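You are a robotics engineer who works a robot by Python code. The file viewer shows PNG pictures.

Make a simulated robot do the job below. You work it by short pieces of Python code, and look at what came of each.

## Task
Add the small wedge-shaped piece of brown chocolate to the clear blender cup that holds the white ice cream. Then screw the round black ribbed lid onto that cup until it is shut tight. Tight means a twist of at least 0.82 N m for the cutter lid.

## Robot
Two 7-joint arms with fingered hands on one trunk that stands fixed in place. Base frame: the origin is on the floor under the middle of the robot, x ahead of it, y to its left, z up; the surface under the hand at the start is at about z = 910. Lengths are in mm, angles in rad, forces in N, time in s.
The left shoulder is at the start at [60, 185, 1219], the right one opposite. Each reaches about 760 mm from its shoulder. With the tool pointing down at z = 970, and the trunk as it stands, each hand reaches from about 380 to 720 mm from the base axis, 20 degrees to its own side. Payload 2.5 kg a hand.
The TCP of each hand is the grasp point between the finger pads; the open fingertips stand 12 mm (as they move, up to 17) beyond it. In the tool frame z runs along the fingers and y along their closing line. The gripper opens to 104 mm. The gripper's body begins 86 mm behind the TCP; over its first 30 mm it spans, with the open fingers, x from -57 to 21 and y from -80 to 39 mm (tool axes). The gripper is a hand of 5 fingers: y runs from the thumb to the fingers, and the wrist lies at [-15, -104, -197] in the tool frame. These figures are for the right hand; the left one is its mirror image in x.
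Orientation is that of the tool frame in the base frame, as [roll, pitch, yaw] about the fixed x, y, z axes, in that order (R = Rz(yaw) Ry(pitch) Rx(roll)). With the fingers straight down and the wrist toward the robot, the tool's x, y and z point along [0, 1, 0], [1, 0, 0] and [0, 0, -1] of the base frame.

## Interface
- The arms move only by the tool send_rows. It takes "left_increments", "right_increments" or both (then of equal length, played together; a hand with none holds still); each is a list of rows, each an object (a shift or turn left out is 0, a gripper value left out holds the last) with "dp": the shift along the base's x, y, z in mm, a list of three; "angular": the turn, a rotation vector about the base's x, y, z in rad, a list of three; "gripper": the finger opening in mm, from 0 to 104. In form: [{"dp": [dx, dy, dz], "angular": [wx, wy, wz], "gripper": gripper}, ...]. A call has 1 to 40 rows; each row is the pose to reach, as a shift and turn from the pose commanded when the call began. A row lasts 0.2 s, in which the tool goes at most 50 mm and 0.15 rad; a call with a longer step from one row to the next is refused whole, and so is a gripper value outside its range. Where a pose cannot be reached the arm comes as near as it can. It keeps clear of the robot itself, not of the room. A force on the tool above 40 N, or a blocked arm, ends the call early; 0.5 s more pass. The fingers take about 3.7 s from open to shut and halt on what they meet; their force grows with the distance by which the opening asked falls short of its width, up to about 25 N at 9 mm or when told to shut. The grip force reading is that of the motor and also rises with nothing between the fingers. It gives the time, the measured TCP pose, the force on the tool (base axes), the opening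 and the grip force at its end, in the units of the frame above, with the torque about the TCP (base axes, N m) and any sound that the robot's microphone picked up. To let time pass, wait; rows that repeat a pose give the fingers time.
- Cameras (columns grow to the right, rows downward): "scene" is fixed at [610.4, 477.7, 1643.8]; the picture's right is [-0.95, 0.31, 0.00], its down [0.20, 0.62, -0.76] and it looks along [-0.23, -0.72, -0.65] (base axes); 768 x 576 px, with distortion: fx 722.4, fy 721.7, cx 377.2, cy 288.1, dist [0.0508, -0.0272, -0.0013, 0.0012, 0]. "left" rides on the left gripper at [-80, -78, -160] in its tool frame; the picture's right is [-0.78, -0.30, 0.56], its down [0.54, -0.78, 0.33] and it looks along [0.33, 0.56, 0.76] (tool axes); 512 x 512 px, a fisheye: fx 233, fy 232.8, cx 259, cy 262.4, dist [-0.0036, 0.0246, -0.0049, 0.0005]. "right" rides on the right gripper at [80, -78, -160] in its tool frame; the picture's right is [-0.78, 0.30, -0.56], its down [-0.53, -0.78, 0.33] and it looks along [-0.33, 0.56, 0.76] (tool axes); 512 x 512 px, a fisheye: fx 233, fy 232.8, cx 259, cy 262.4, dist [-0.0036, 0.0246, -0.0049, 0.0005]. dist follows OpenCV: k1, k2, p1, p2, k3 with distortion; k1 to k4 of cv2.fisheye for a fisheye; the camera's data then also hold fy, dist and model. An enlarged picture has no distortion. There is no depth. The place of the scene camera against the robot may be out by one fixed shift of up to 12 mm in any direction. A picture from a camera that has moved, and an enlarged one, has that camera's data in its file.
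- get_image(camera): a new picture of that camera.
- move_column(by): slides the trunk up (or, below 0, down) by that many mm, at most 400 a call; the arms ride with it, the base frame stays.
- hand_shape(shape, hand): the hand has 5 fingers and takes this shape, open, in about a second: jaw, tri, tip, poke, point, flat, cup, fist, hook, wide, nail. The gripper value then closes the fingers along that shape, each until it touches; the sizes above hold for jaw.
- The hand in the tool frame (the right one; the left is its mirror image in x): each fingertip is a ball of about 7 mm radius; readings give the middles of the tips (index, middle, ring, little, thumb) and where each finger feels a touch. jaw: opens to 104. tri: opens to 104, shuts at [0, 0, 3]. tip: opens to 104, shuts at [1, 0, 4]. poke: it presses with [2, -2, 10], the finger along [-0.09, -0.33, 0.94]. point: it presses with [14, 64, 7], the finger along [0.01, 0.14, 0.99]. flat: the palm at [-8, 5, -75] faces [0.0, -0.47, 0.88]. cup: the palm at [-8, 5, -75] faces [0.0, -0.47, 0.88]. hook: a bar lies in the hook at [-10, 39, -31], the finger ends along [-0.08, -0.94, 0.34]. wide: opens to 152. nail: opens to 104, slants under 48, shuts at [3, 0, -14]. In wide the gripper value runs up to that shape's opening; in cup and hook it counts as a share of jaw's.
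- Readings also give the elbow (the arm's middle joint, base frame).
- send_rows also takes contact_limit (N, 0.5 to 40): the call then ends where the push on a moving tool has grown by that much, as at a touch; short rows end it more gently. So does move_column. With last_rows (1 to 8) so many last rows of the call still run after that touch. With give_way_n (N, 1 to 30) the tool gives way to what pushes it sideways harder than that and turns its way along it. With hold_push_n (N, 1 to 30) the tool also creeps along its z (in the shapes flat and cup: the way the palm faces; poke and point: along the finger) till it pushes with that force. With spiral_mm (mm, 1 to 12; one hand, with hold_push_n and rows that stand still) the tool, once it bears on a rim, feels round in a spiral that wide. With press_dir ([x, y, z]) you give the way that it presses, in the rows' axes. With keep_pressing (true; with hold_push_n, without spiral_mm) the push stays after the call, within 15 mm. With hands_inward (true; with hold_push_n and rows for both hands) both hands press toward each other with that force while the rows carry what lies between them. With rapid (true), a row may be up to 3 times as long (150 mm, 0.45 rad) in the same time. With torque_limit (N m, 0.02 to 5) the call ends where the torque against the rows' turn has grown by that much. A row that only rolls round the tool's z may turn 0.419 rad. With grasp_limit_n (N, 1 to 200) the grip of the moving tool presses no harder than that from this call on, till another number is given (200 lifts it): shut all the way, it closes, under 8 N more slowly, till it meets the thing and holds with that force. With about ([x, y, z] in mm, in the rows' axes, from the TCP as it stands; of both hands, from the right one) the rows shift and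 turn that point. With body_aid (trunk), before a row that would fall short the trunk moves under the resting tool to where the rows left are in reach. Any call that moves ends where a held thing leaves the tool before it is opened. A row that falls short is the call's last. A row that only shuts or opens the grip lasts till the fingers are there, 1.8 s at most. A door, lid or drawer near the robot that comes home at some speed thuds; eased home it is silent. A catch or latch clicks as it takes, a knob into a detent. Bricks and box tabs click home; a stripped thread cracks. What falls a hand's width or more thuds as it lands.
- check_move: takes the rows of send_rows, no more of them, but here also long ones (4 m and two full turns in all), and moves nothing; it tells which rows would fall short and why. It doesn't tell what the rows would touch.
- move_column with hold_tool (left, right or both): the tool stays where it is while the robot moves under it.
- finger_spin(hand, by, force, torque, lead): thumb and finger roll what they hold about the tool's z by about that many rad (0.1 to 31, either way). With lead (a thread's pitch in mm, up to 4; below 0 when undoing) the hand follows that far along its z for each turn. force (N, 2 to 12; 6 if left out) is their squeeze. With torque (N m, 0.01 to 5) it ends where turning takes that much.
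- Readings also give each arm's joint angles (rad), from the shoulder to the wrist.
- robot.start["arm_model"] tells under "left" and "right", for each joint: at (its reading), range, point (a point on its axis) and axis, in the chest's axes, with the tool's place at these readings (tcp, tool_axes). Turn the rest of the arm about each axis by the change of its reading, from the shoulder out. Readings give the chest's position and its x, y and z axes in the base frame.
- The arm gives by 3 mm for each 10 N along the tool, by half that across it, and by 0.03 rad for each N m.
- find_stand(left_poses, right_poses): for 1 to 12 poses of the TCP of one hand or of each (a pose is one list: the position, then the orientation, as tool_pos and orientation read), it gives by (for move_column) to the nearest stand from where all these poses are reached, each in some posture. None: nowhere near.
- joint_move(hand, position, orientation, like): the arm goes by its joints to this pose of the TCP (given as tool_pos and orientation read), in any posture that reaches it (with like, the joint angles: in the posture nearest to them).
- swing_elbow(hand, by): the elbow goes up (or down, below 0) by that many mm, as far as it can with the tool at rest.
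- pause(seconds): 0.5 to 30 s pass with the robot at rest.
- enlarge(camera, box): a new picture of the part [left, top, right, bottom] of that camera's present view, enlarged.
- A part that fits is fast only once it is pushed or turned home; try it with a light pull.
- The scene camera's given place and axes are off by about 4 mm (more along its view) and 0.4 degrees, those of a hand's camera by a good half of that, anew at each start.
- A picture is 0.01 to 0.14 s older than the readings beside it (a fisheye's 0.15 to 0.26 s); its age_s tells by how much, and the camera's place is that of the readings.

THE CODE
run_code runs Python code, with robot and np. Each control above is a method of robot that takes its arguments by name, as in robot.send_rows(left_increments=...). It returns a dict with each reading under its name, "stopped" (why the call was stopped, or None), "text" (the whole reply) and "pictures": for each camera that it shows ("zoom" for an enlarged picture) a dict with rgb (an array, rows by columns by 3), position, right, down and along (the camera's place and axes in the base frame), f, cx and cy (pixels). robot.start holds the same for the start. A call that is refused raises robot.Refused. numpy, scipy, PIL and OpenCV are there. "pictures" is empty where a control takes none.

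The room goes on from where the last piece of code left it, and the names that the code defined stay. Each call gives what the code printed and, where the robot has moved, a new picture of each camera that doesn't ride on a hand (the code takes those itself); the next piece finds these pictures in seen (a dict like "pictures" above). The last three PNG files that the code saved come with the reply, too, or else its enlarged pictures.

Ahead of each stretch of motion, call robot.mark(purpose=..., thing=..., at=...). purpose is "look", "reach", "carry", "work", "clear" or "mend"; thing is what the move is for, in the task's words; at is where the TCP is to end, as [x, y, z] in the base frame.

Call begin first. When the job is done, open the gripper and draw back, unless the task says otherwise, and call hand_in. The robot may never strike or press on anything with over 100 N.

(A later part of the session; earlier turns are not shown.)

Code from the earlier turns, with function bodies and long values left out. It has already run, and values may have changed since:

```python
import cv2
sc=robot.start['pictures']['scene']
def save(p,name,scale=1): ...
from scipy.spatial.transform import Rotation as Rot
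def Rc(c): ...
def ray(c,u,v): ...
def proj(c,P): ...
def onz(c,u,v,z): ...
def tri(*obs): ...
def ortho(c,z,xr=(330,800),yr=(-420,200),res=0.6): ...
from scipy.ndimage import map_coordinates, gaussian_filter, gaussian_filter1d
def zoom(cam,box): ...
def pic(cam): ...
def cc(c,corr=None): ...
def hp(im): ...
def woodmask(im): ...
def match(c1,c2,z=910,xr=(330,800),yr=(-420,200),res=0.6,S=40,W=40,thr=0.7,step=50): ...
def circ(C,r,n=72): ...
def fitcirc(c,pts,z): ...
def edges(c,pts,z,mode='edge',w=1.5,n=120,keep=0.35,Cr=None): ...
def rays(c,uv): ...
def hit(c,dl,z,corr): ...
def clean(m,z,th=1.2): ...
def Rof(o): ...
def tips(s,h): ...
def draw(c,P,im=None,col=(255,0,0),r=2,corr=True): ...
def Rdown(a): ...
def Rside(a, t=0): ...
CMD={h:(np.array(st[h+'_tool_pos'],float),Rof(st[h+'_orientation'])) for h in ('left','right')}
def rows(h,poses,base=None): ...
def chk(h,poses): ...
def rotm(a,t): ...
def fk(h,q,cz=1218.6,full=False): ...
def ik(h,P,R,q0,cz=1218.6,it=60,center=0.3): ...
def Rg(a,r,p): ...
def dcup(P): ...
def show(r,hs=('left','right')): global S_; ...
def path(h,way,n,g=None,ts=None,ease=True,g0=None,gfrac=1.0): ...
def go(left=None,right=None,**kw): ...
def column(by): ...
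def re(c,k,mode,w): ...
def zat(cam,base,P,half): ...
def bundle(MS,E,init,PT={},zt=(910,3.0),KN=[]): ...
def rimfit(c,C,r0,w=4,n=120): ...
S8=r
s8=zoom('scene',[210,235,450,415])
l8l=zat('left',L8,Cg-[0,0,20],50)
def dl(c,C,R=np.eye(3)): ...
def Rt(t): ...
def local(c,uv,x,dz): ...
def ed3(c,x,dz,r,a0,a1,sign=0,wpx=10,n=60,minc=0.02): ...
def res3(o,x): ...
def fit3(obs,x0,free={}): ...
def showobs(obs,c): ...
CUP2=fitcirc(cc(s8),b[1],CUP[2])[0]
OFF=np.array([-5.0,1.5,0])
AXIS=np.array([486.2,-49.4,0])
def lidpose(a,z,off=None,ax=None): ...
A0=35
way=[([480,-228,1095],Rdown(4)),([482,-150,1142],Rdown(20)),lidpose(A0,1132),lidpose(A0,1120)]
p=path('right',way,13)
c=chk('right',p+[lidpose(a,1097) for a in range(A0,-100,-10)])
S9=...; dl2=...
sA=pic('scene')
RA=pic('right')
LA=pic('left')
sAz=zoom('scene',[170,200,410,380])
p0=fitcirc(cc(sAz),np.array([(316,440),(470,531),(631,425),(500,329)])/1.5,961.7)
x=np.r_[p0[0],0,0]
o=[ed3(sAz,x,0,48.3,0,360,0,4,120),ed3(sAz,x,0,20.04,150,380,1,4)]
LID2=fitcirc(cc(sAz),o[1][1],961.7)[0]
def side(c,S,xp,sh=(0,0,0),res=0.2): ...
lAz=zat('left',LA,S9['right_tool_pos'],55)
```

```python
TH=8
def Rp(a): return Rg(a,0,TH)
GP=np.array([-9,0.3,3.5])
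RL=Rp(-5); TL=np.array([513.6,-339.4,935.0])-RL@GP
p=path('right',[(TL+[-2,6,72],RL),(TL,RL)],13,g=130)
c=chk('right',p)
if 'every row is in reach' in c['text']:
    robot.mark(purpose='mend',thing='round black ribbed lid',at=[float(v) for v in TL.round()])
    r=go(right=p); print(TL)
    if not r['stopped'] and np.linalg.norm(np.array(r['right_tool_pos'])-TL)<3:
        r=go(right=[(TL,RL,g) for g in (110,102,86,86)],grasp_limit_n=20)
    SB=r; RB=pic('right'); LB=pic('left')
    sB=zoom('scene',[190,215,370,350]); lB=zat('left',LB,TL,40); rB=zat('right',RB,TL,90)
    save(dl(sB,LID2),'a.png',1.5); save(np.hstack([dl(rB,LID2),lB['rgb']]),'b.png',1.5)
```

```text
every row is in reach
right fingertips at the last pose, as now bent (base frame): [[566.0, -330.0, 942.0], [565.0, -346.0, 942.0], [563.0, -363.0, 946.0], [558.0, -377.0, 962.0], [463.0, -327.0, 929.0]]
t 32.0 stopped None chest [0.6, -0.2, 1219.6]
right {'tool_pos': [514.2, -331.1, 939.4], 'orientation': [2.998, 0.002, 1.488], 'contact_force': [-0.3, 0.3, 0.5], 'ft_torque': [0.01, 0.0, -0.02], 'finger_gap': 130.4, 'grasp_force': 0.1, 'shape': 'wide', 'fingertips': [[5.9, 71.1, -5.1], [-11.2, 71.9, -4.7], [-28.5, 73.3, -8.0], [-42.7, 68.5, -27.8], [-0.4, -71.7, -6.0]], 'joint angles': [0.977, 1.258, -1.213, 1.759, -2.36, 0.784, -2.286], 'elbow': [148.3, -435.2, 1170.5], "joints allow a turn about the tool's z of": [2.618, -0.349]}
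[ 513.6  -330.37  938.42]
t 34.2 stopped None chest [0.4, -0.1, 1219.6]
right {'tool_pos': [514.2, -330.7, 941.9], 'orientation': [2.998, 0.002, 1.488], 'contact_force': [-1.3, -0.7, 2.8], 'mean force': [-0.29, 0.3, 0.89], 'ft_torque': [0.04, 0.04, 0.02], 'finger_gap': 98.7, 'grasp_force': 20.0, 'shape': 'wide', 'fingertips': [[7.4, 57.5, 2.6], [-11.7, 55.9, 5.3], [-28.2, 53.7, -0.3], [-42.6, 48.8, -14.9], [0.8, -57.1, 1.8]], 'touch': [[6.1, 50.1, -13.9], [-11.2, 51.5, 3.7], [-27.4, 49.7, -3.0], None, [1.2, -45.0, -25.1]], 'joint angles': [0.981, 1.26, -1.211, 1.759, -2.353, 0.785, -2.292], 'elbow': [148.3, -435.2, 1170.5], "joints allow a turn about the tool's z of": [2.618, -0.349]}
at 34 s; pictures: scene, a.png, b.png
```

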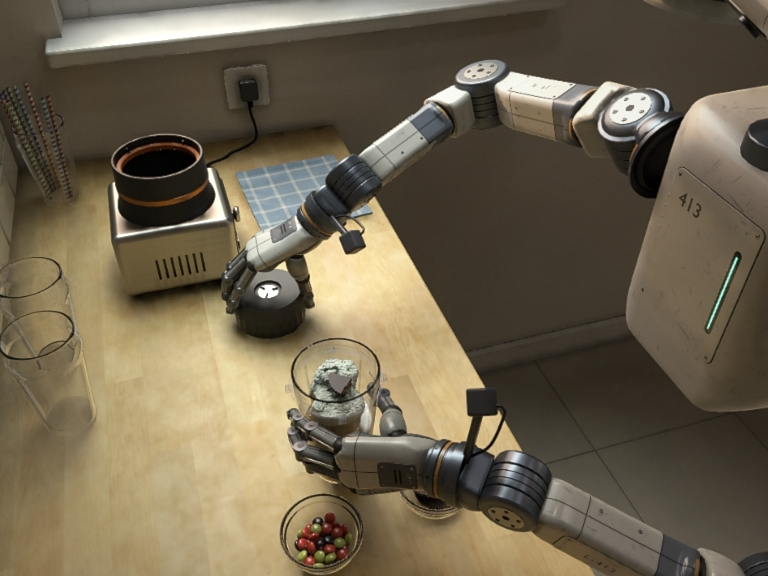

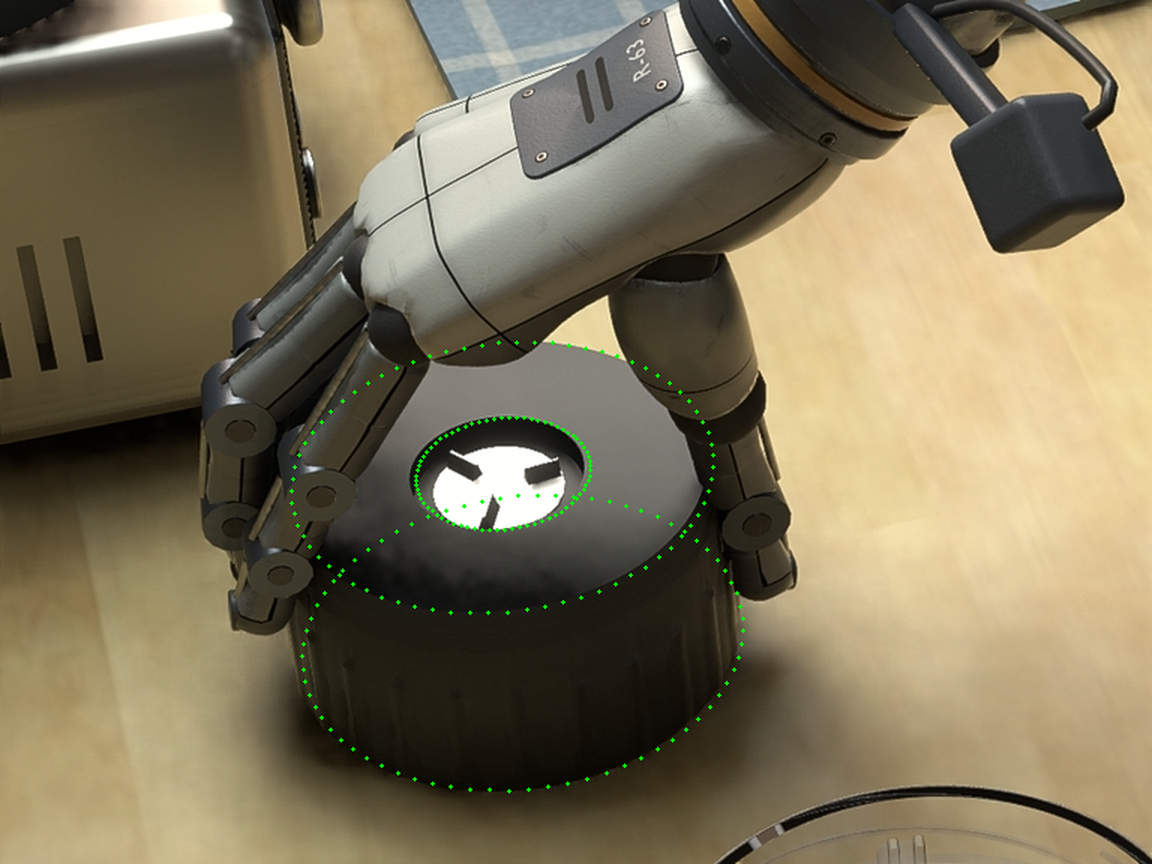

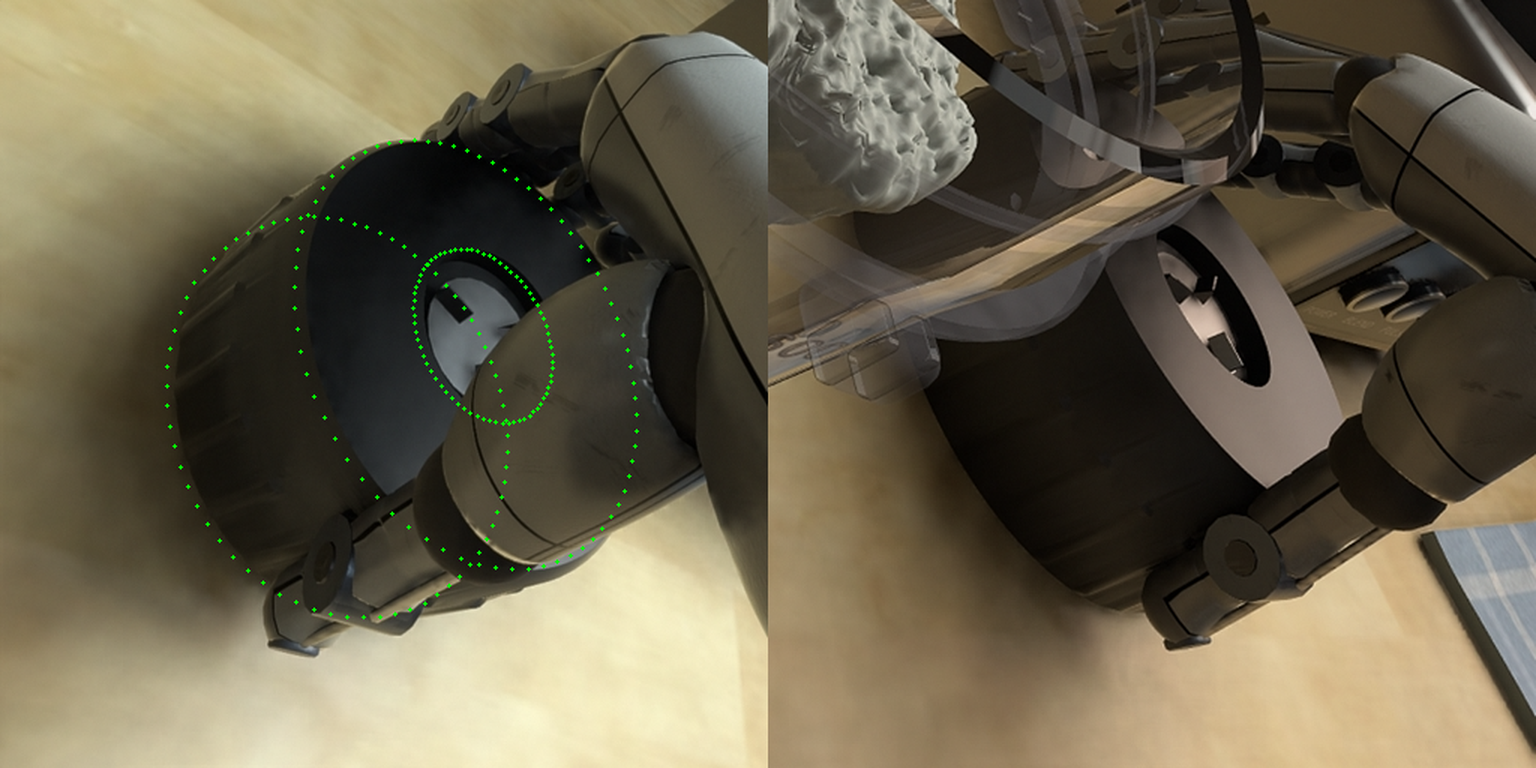

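```python
def lidfit(c,Cg,tilt=(0,0),w=8,bottom=(25,140),top=(40,150)):
    x=np.r_[Cg,tilt]
    for ww in (w,4):
        o=[ed3(c,x,0,48.3,*top,-1,ww),ed3(c,x,0,48.3,200,300,0,min(ww,5),30),ed3(c,x,0,20.04,150,380,1,ww)]+([ed3(c,x,-51.3,52,*bottom,1,ww)] if bottom else [])
        x=fit3(o,x)
    return x,o
def intool(x,S): 
    R=Rof(S['right_orientation']); return (x[:3]-S['right_tool_pos'])@R, Rt(x[3:5])[:,2]@R
XB,o=lidfit(sB,LID2); print('in tool',intool(XB,SB))
robot.mark(purpose='carry',thing='round black ribbed lid',at=[481,-42,1100])
r=go(right=path('right',[(TL+[0,2,16],RL),([492,-235,975],Rp(3))],11)); SC=r
Cg=np.array(r['right_tool_pos'])+Rof(r['right_orientation'])@intool(XB,SB)[0]
u,v=proj(cc(sc),Cg)[0]; sC=zoom('scene',[u-90,v-60,u+90,v+75])
XC,o=lidfit(sC,Cg); print('in tool',intool(XC,SC))
RC=pic('right'); u,v=proj(cc(RB),TL)[0]; rC=zoom('right',[u-90,v-90,u+90,v+90]); BOXR=[u-90,v-90,u+90,v+90]
save(showobs(o,sC),'a.png',1.5); save(np.hstack([rB['rgb'],rC['rgb']]),'b.png',1.5)
```

```text
C [ 515.27 -337.45  963.96] tilt [0.33 0.35] off [] med 0.24 in 0.81 184
C [ 515.27 -337.48  963.92] tilt [0.23 0.48] off [] med 0.23 in 0.85 175
in tool (array([ -6.71,   4.76, -21.55]), array([-0.01,  0.15, -0.99]))
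t 36.7 stopped None chest [0.7, -0.2, 1219.6]
right {'tool_pos': [493.1, -236.2, 976.0], 'orientation': [2.999, 0.001, 1.622], 'contact_force': [0.0, 0.7, -1.6], 'ft_torque': [0.05, -0.02, 0.0], 'finger_gap': 101.0, 'grasp_force': 19.9, 'shape': 'wide', 'fingertips': [[8.2, 56.8, 2.8], [-11.1, 56.2, 4.0], [-27.4, 54.3, -0.1], [-42.6, 48.8, -14.9], [-0.2, -57.4, 2.7]], 'touch': [[6.1, 50.0, -12.3], [-11.5, 50.9, 4.2], [-25.7, 50.1, -2.6], None, [1.1, -44.9, -24.7]], 'joint angles': [1.031, 1.189, -1.18, 2.016, -2.398, 1.004, -2.218], 'elbow': [164.0, -427.8, 1164.3], "joints allow a turn about the tool's z of": [5.585, -0.349]}
C [ 494.25 -244.08  997.17] tilt [-0.76  0.04] off [] med 0.29 in 0.72 201
C [ 494.26 -244.21  997.06] tilt [-0.82 -0.  ] off [] med 0.22 in 0.81 176
in tool (array([ -8.08,   3.73, -20.73]), array([ 0.01,  0.14, -0.99]))
at 37 s; pictures: scene, a.png, b.png
```

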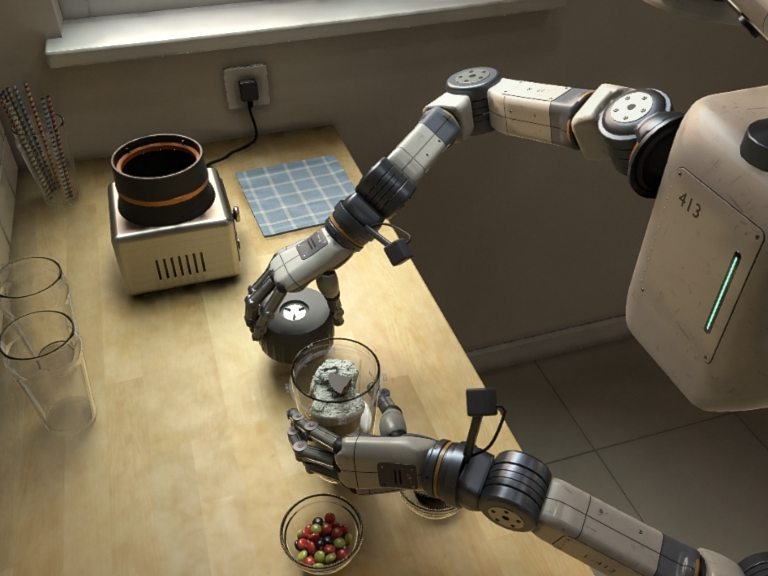

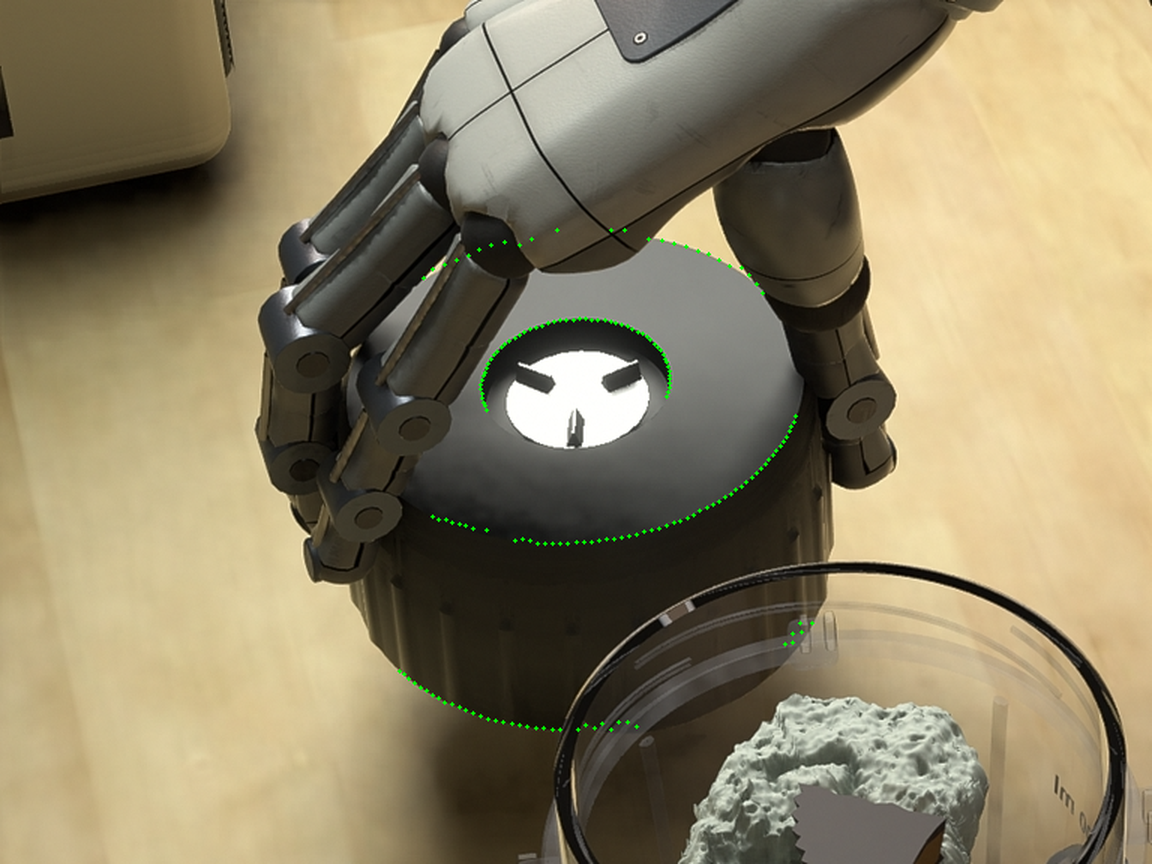

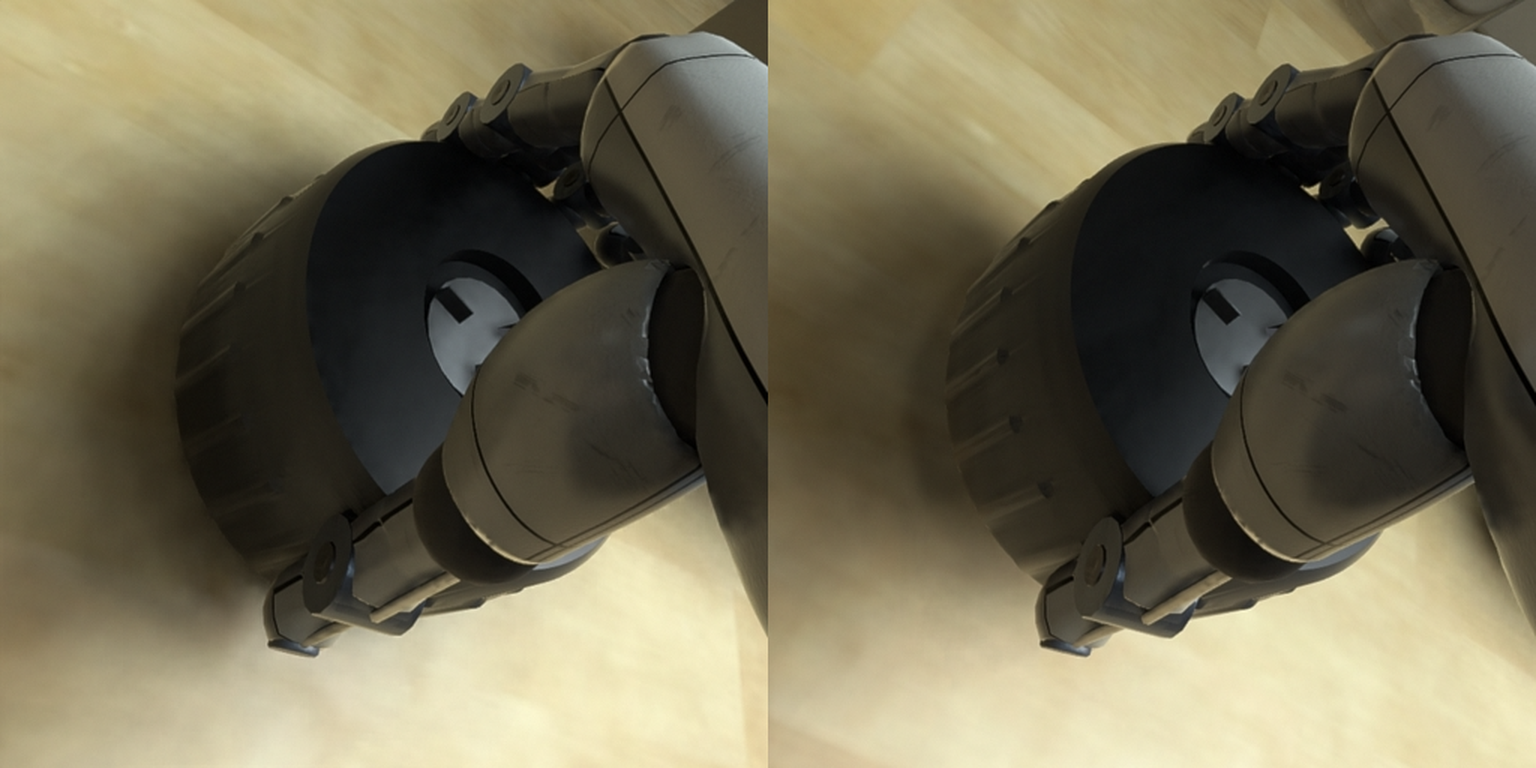

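```python
NL=np.array([0.012,0.14,-0.99]); NL/=np.linalg.norm(NL); BL=np.array([-8.5,3.8,-20.3])-51.3*NL
def lidpose(a,zb,ax=None):
    w=np.cross(NL,[0,0,-1.]); Rf=Rot.from_rotvec(w/np.linalg.norm(w)*np.arcsin(np.linalg.norm(w))).as_matrix(); R=Rdown(a)@Rf
    return ((AXIS if ax is None else ax)+[0,0,zb]-R@BL,R)
A0=35
way=[([489,-212,1085],Rp(8)),([485,-150,1132],Rp(20)),lidpose(A0,1097),lidpose(A0,1086)]
p=path('right',way,20)
c=chk('right',p+[lidpose(a,1065) for a in range(A0,-90,-10)])
c=chk('right',p+[lidpose(A0,1065)])
if 'every row is in reach' in c['text']:
    r=go(right=p); SD=r; print(way[-1][0])
    RD_=pic('right'); LD=pic('left')
    Cg=np.array(r['right_tool_pos'])+Rof(r['right_orientation'])@(BL+51.3*NL); print(Cg)
    sD=zoom('scene',[230,280,440,438]); lD=zat('left',LD,Cg-[0,0,45],85); rD=zoom('right',BOXR)
    save(dl2(sD),'a.png',1.5); save(np.hstack([dl2(rD),dl2(lD)]),'b.png',1.5)
```

```text
every row is in reach
right fingertips at the last pose, as now bent (base frame): [[507.0, -104.0, 1102.0], [489.0, -105.0, 1100.0], [473.0, -104.0, 1104.0], [456.0, -98.0, 1118.0], [490.0, 8.0, 1086.0]]
every row is in reach
right fingertips at the last pose, as now bent (base frame): [[523.0, -5.0, 1102.0], [533.0, -20.0, 1100.0], [540.0, -35.0, 1104.0], [544.0, -52.0, 1118.0], [435.0, -76.0, 1086.0]]
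t 41.3 stopped None chest [0.7, -0.2, 1219.5]
right {'tool_pos': [480.2, -43.2, 1116.7], 'orientation': [3.001, -0.011, 2.181], 'contact_force': [0.9, 0.9, -2.3], 'ft_torque': [0.0, 0.03, -0.03], 'finger_gap': 101.4, 'grasp_force': 20.1, 'shape': 'wide', 'fingertips': [[5.9, 57.4, 2.6], [-10.5, 55.8, 5.4], [-28.1, 52.4, 1.3], [-42.6, 48.8, -14.9], [0.1, -58.3, 2.0]], 'touch': [[4.8, 49.6, -13.3], [-10.9, 51.1, 3.7], [-27.3, 49.0, -2.0], None, [1.0, -44.5, -25.5]], 'joint angles': [1.436, 0.714, -1.108, 1.922, -1.95, 1.281, -2.576], 'elbow': [275.8, -349.2, 1198.5], "joints allow a turn about the tool's z of": [2.967, -0.175]}
[ 480.42  -42.77 1116.77]
[ 485.95  -49.83 1137.24]
at 41 s; pictures: scene, a.png, b.png
```

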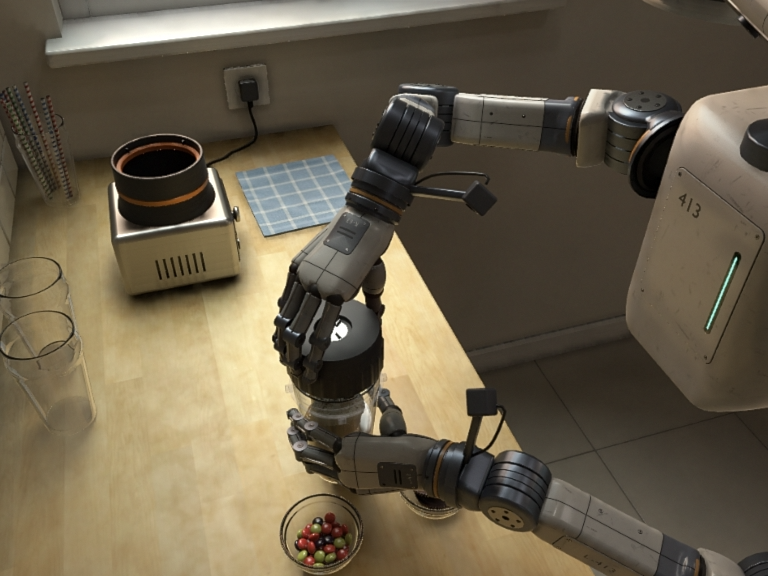

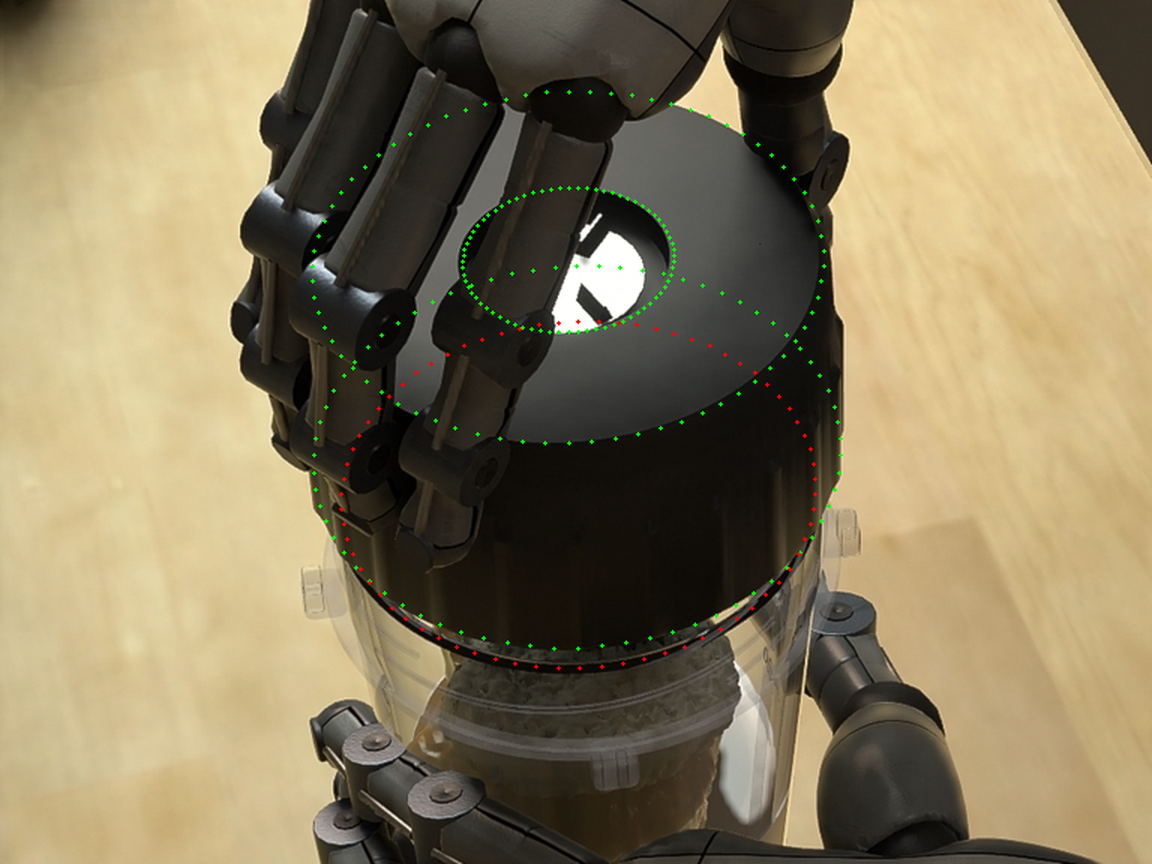

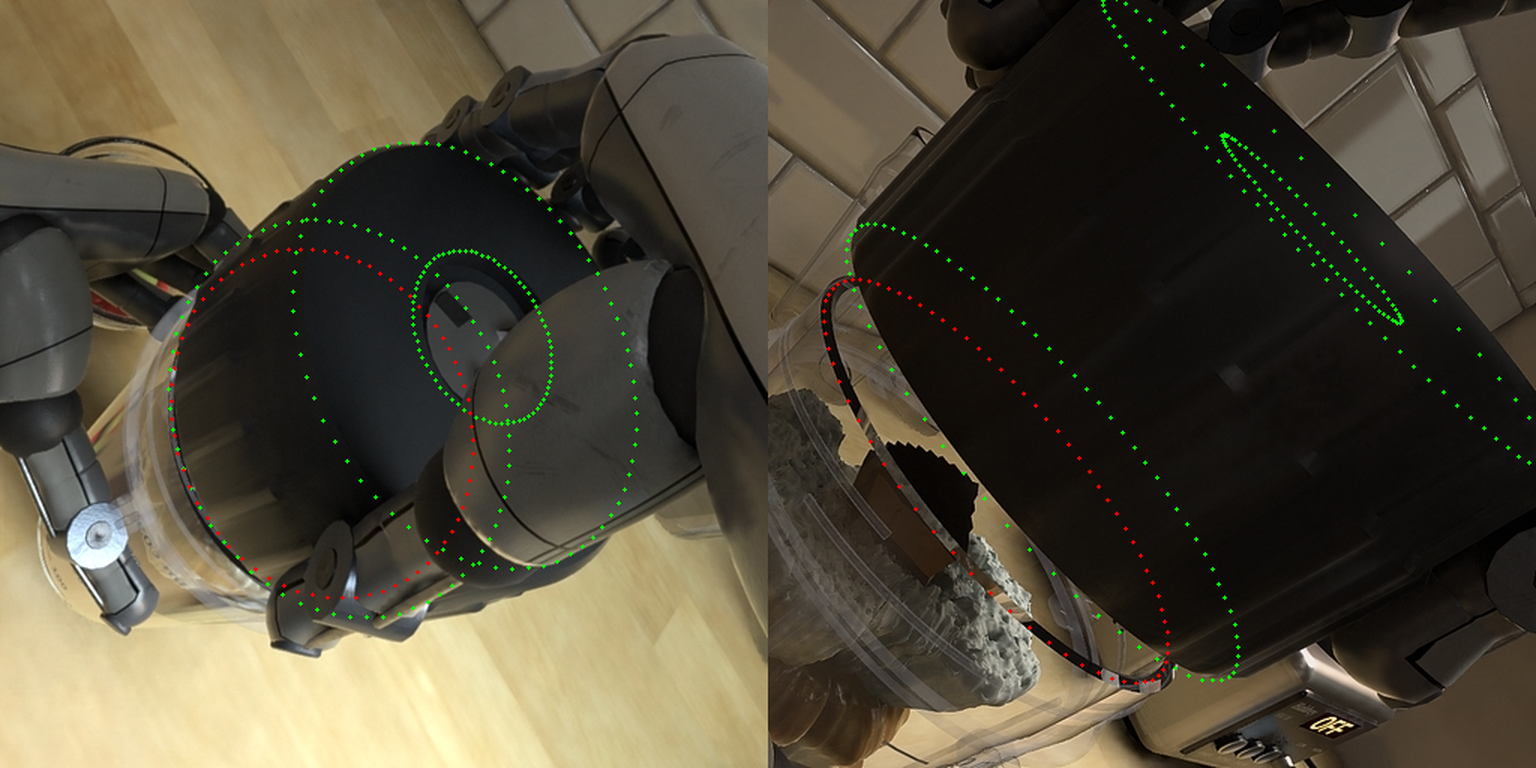

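```python
lD=zat('left',LD,Cg-[0,0,35],100)
x=np.r_[Cg,0,0]; xc=np.r_[CUP2,0,0]
os_=[ed3(sD,x,0,48.3,85,170,-1,6),ed3(sD,x,0,48.3,205,232,0,6,15),ed3(sD,x,0,48.3,35,48,-1,6,8),ed3(sD,x,0,20.04,130,240,1,5,30),ed3(sD,x,0,20.04,-35,15,1,5,15),ed3(sD,x,-51.3,52,0,150,1,4)]
ol=[ed3(lD,x+[0,0,2,0,0],-51.3,52,45,200,1,5),ed3(lD,x+[0,0,2,0,0],0,48.3,70,170,1,6)]
or_=[ed3(rD,x+[1,0,0,0,0],0,48.3,50,200,0,7),ed3(rD,x+[1,0,0,0,0],-51.3,52,120,205,1,5)]
def darkring(c,a0,a1,n=50,wpx=7):
    k=cc(c); g=np.log(c['rgb'].astype(float).mean(2)+10); out=[]; s=np.linspace(-wpx,wpx,8*wpx+1)
    for t in np.radians(np.linspace(a0,a1,n)):
        q=proj(k,[CUP2+47.2*np.array([np.cos(t+d),np.sin(t+d),0]) for d in (0,.01)]); tg=q[1]-q[0]; nn=np.array([tg[1],-tg[0]]); nn/=np.linalg.norm(nn)
        uv=q[0]+s[:,None]*nn; p=map_coordinates(g,[uv[:,1],uv[:,0]],order=1); d=gaussian_filter1d(p,2,order=1); i,j=d.argmin(),d.argmax()
        if 10<abs(j-i)<36 and min(d.max(),-d.min())>0.03: out.append((uv[i]+uv[j])/2)
    return (c,np.array(out),0,47.2)
rl=darkring(lD,20,230,80)
print('rim in left',np.median(res3(rl,xc)),np.percentile(res3(rl,xc),[10,90]),len(rl[1])); fit3([rl],xc)
for o in (os_,ol,or_): fit3(o,x)
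XD=fit3(os_+ol+or_,x,{'left':0.3,'right':1})
g=lambda im:(255*(im/255.)**0.5).astype(np.uint8)
save(g(showobs(os_,sD)),'a.png',1.5); save(g(np.hstack([showobs(or_,rD),showobs(ol+[rl],lD)])),'b.png',1.5)
```

```text
rim in left 1.5004736288754585 [-0.9   2.38] 57
C [ 485.66  -49.48 1075.12] tilt [0.86 0.71] off [] med 0.14 in 0.84 57
C [ 487.01  -49.37 1137.87] tilt [0.46 0.76] off [] med 0.2 in 0.82 177
C [ 484.82  -48.45 1139.12] tilt [-0.1  -0.25] off [] med 0.26 in 0.76 120
C [ 487.3   -48.71 1137.39] tilt [-3.22  1.21] off [] med 0.84 in 0.57 111
C [ 487.11  -48.99 1138.3 ] tilt [0.53 0.54] off [-1.91  0.03  0.11 -0.24 -2.13 -0.36] med 0.34 in 0.72 414
at 41 s; pictures: a.png, b.png
```

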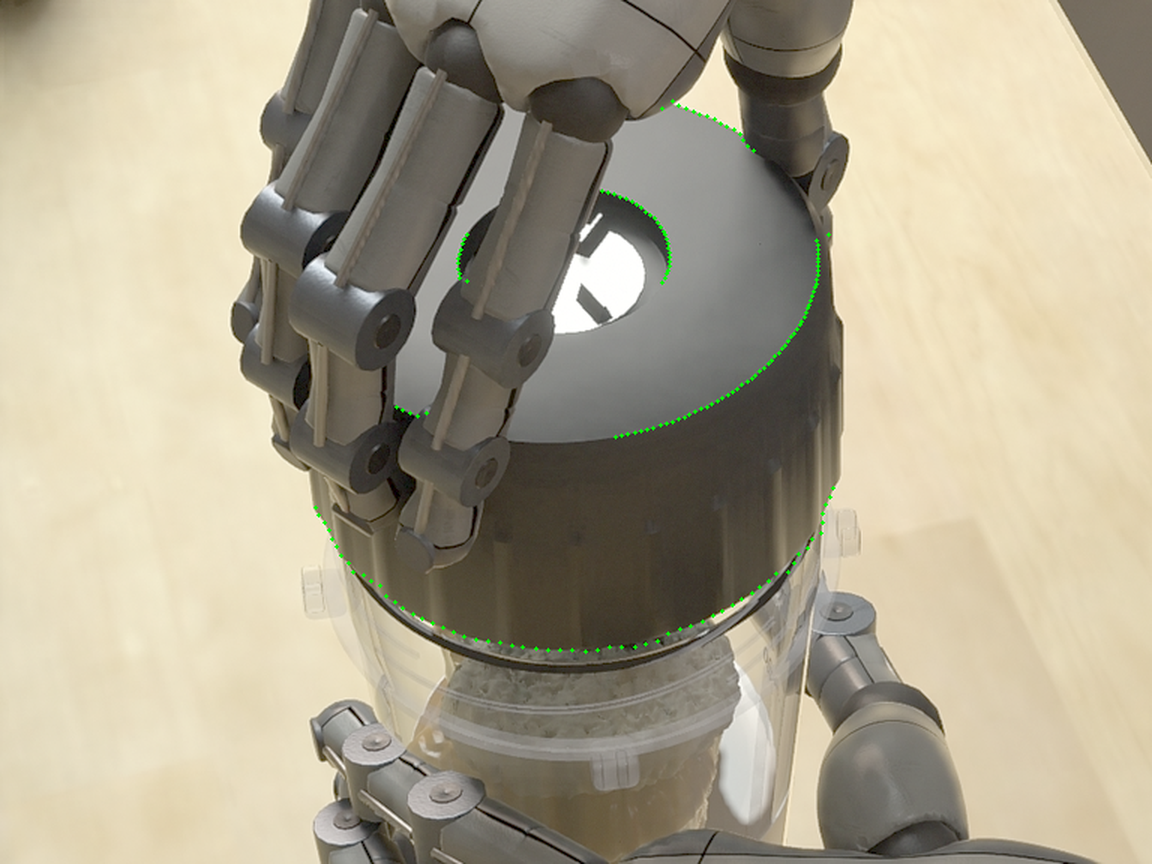

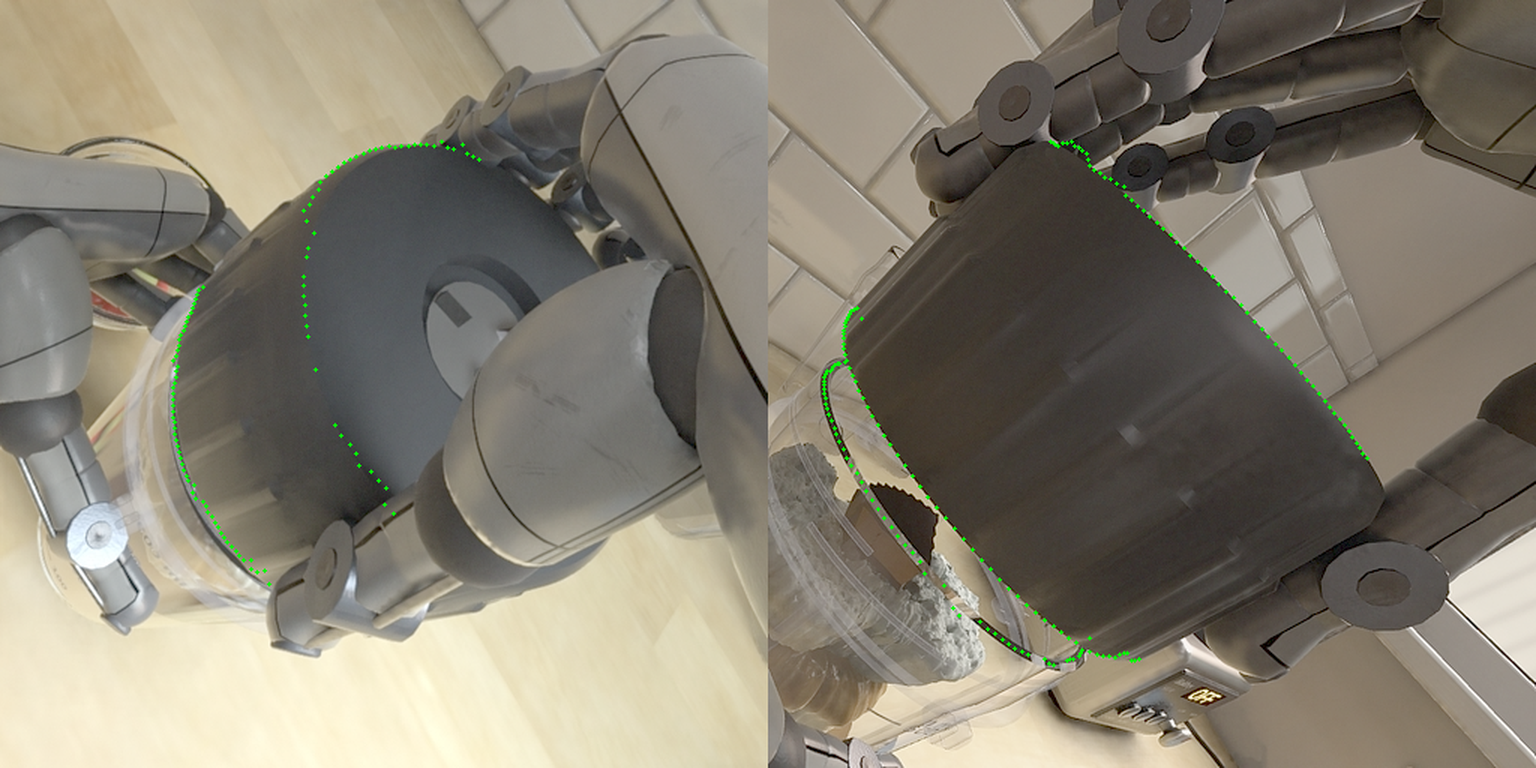

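```python
P,R=CMD['right']
r=go(right=[(P+[0,-0.5,-z],R,None) for z in (4,8,11,14,16,18,20,22,24,26,28)],contact_limit=5); SE=r; show(r,['left'])
def look(r,tag=''):
    global sE,lE,Cg
    Cg=np.array(r['right_tool_pos'])+Rof(r['right_orientation'])@(BL+51.3*NL); print('lid top by hand',Cg)
    sE=zoom('scene',[230,280,440,438]); lE=zat('left',LD,[486,-49,1085],100)
    save(g(sE['rgb']),'a.png',1.3); save(g(lE['rgb']),'b.png',2)
look(r)
```

```text
t 43.9 stopped stopped in row 11 (right hand): the force on the tool changed by as much as was asked; the commanded pose now lies on the row's line, as far along as the tool got chest [0.6, -0.1, 1219.4]
right {'tool_pos': [481.2, -44.1, 1096.9], 'orientation': [2.994, -0.008, 2.182], 'contact_force': [0.0, 2.0, -0.8], 'ft_torque': [-0.01, -0.04, 0.03], 'finger_gap': 101.3, 'grasp_force': 19.3, 'shape': 'wide', 'fingertips': [[5.9, 57.4, 2.6], [-11.5, 54.6, 4.9], [-26.9, 52.4, 1.1], [-42.6, 48.8, -14.9], [0.1, -58.3, 2.0]], 'touch': [[4.8, 49.5, -13.7], [-11.5, 50.3, 4.3], [-26.9, 48.9, -2.7], None, [0.4, -45.0, -25.1]], 'joint angles': [1.388, 0.735, -1.129, 1.948, -1.997, 1.236, -2.571], 'elbow': [271.6, -351.3, 1188.6], "joints allow a turn about the tool's z of": [3.142, -0.175]}
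{'stopped in row 11 (right hand)': "the force on the tool changed by as much as was asked; the commanded pose now lies on the row's line, as far along as the tool got"}
t 43.9 stopped stopped in row 11 (right hand): the force on the tool changed by as much as was asked; the commanded pose now lies on the row's line, as far along as the tool got chest [0.6, -0.1, 1219.4]
left {'tool_pos': [485.6, -53.7, 1013.9], 'orientation': [-3.117, 1.365, 1.732], 'contact_force': [0.4, -1.3, 0.7], 'ft_torque': [0.01, 0.01, -0.02], 'finger_gap': 87.3, 'grasp_force': 25.0, 'shape': 'jaw', 'fingertips': [[-5.2, 51.8, 3.7], [11.4, 49.8, 3.8], [27.9, 50.1, 0.7], [43.5, 48.7, -14.8], [0.3, -47.3, 4.5]], 'touch': [[-7.9, 43.9, -19.3], [10.4, 45.3, 4.8], [27.5, 43.6, 1.4], None, [-1.1, -41.8, -0.4]], 'joint angles': [0.321, 0.417, -0.623, 1.857, 0.698, -0.452, 1.299], 'elbow': [154.4, 285.4, 984.1]}
{'stopped in row 11 (right hand)': "the force on the tool changed by as much as was asked; the commanded pose now lies on the row's line, as far along as the tool got"}
lid top by hand [ 486.81  -50.75 1117.47]
at 44 s; pictures: scene, a.png, b.png
```

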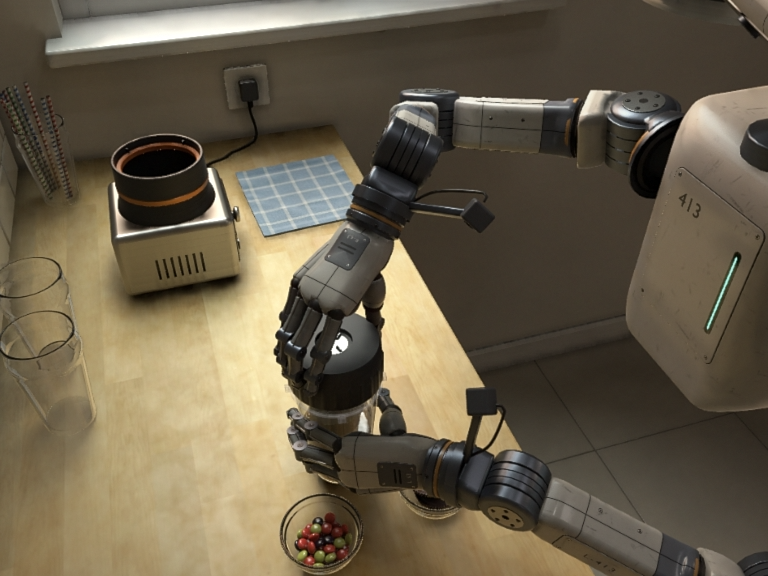

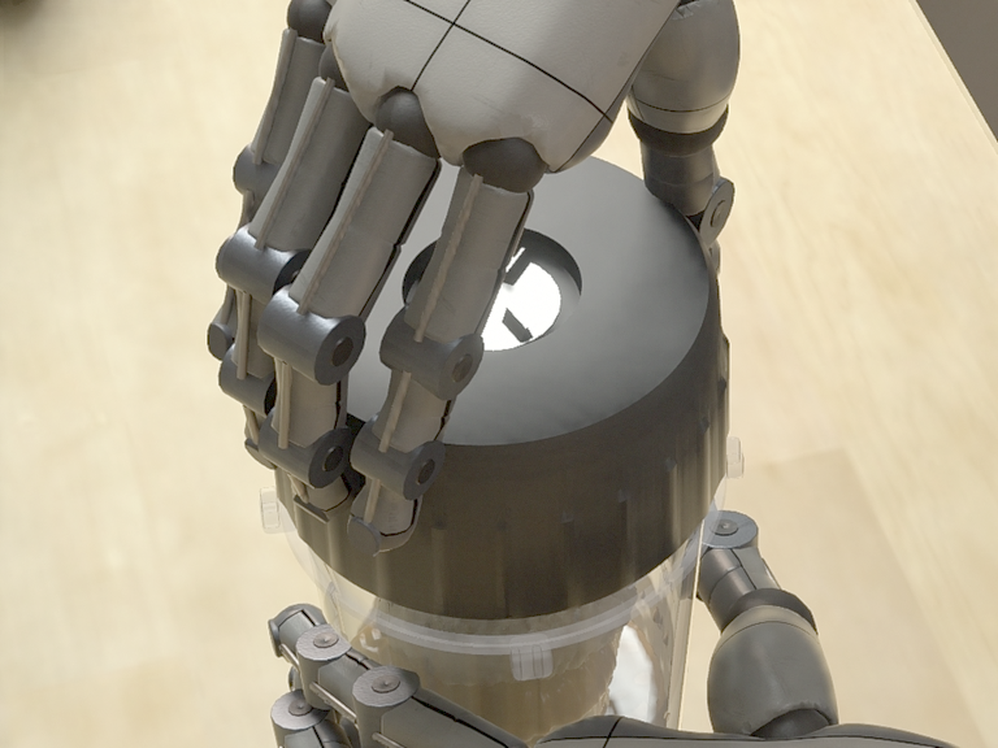

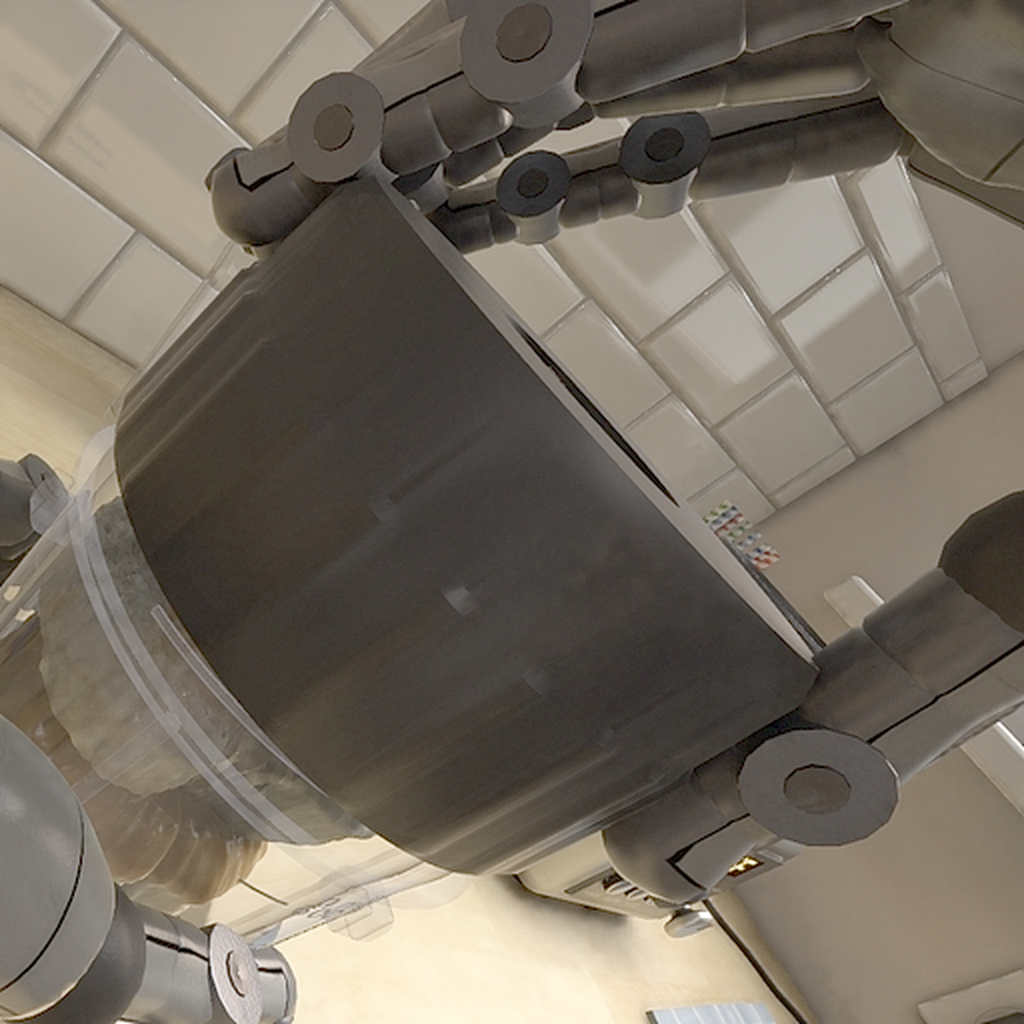

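```python
def lidmeas(C0,tilt=(0,0)):
    c=zat('left',LD,[486,-49,1085],100); x=np.r_[C0,tilt]
    for w in (8,4):
        o=[ed3(c,x,-51.3,52,55,190,1,w)]+[ed3(c,x,0,48.3,70,170,-1,min(w,5))]+[ed3(c,x,0,20.04,250,350,1,3,15)]
        x=fit3(o,x)
    return x,o,c
x,o,c=lidmeas(Cg+[-1.5,1,0.5])
P0,R0t=np.array(SE['right_tool_pos'])+[-0.3,0.6,0],lidpose(A0,0)[1]
CMD['right']=(np.array(SE['right_tool_pos'],float),R0t)
CEN=P0+R0t@BL; print(CEN)
def turn(P0,R0t,CEN,angs,g=None):
    out=[]
    for a in angs:
        Rz=rotm([0,0,1],np.radians(a)); out.append((CEN+Rz@(P0-CEN),Rz@R0t,g))
    return out
angs=-np.cumsum([3,6]+[8]*13+[5,2]); print(angs[-1])
robot.mark(purpose='work',thing='round black ribbed lid',at=[float(v) for v in turn(P0,R0t,CEN,angs)[-1][0].round()])
r=go(right=turn(P0,R0t,CEN,angs),hold_push_n=4,press_dir=[0,0,-1],torque_limit=0.9); SF=r; show(r,['left'])
look(r); x,o,c=lidmeas(Cg+[-1.5,1,0.5]); save(g(showobs(o,c)),'b.png',2)
```

```text
C [ 485.09  -49.59 1117.34] tilt [0.01 0.04] off [] med 0.11 in 0.88 135
C [ 485.19  -49.75 1117.19] tilt [0.15 0.13] off [] med 0.12 in 0.89 135
[ 486.68  -50.13 1066.13]
-120
t 51.2 stopped None chest [0.7, -0.0, 1219.4]
right {'tool_pos': [494.6, -49.5, 1092.6], 'orientation': [2.992, -0.009, 0.084], 'contact_force': [3.7, -1.3, 0.2], 'ft_torque': [-0.07, 0.04, 0.12], 'finger_gap': 101.6, 'grasp_force': 20.3, 'shape': 'wide', 'fingertips': [[6.9, 56.5, 3.1], [-11.2, 54.9, 4.2], [-27.9, 52.7, 1.3], [-42.6, 48.8, -14.9], [0.3, -56.9, 2.2]], 'touch': [[4.2, 50.4, -12.6], [-11.3, 51.5, 4.2], [-25.9, 49.3, -2.1], None, [0.9, -44.6, -25.6]], 'joint angles': [1.916, -0.152, -1.981, 0.953, -1.539, 2.033, -0.747], 'elbow': [311.9, -126.9, 1299.9], "joints allow a turn about the tool's z of": [0.349, -2.269]}
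t 51.2 stopped None chest [0.7, -0.0, 1219.4]
left {'tool_pos': [484.1, -54.1, 1015.0], 'orientation': [-3.125, 1.365, 1.721], 'contact_force': [-2.9, 0.1, -0.7], 'ft_torque': [-0.03, -0.17, -0.08], 'finger_gap': 85.2, 'grasp_force': 25.3, 'shape': 'jaw', 'fingertips': [[-5.1, 50.6, 4.2], [11.3, 49.2, 3.6], [27.9, 50.1, 0.7], [43.5, 48.7, -14.8], [-0.4, -46.8, 2.5]], 'touch': [[-8.1, 43.0, -18.5], [11.0, 43.0, 4.0], [27.1, 44.7, 2.1], None, [-1.0, -43.2, -1.7]], 'joint angles': [0.321, 0.424, -0.627, 1.857, 0.705, -0.445, 1.293], 'elbow': [155.7, 289.3, 982.3]}
lid top by hand [ 486.01  -50.96 1113.16]
C [ 484.01  -48.76 1113.54] tilt [-1.21 -1.46] off [] med 0.18 in 0.84 79
C [ 483.89  -48.5  1113.67] tilt [-1.16 -1.  ] off [] med 0.26 in 0.88 120
at 52 s; pictures: scene, a.png, b.png
```

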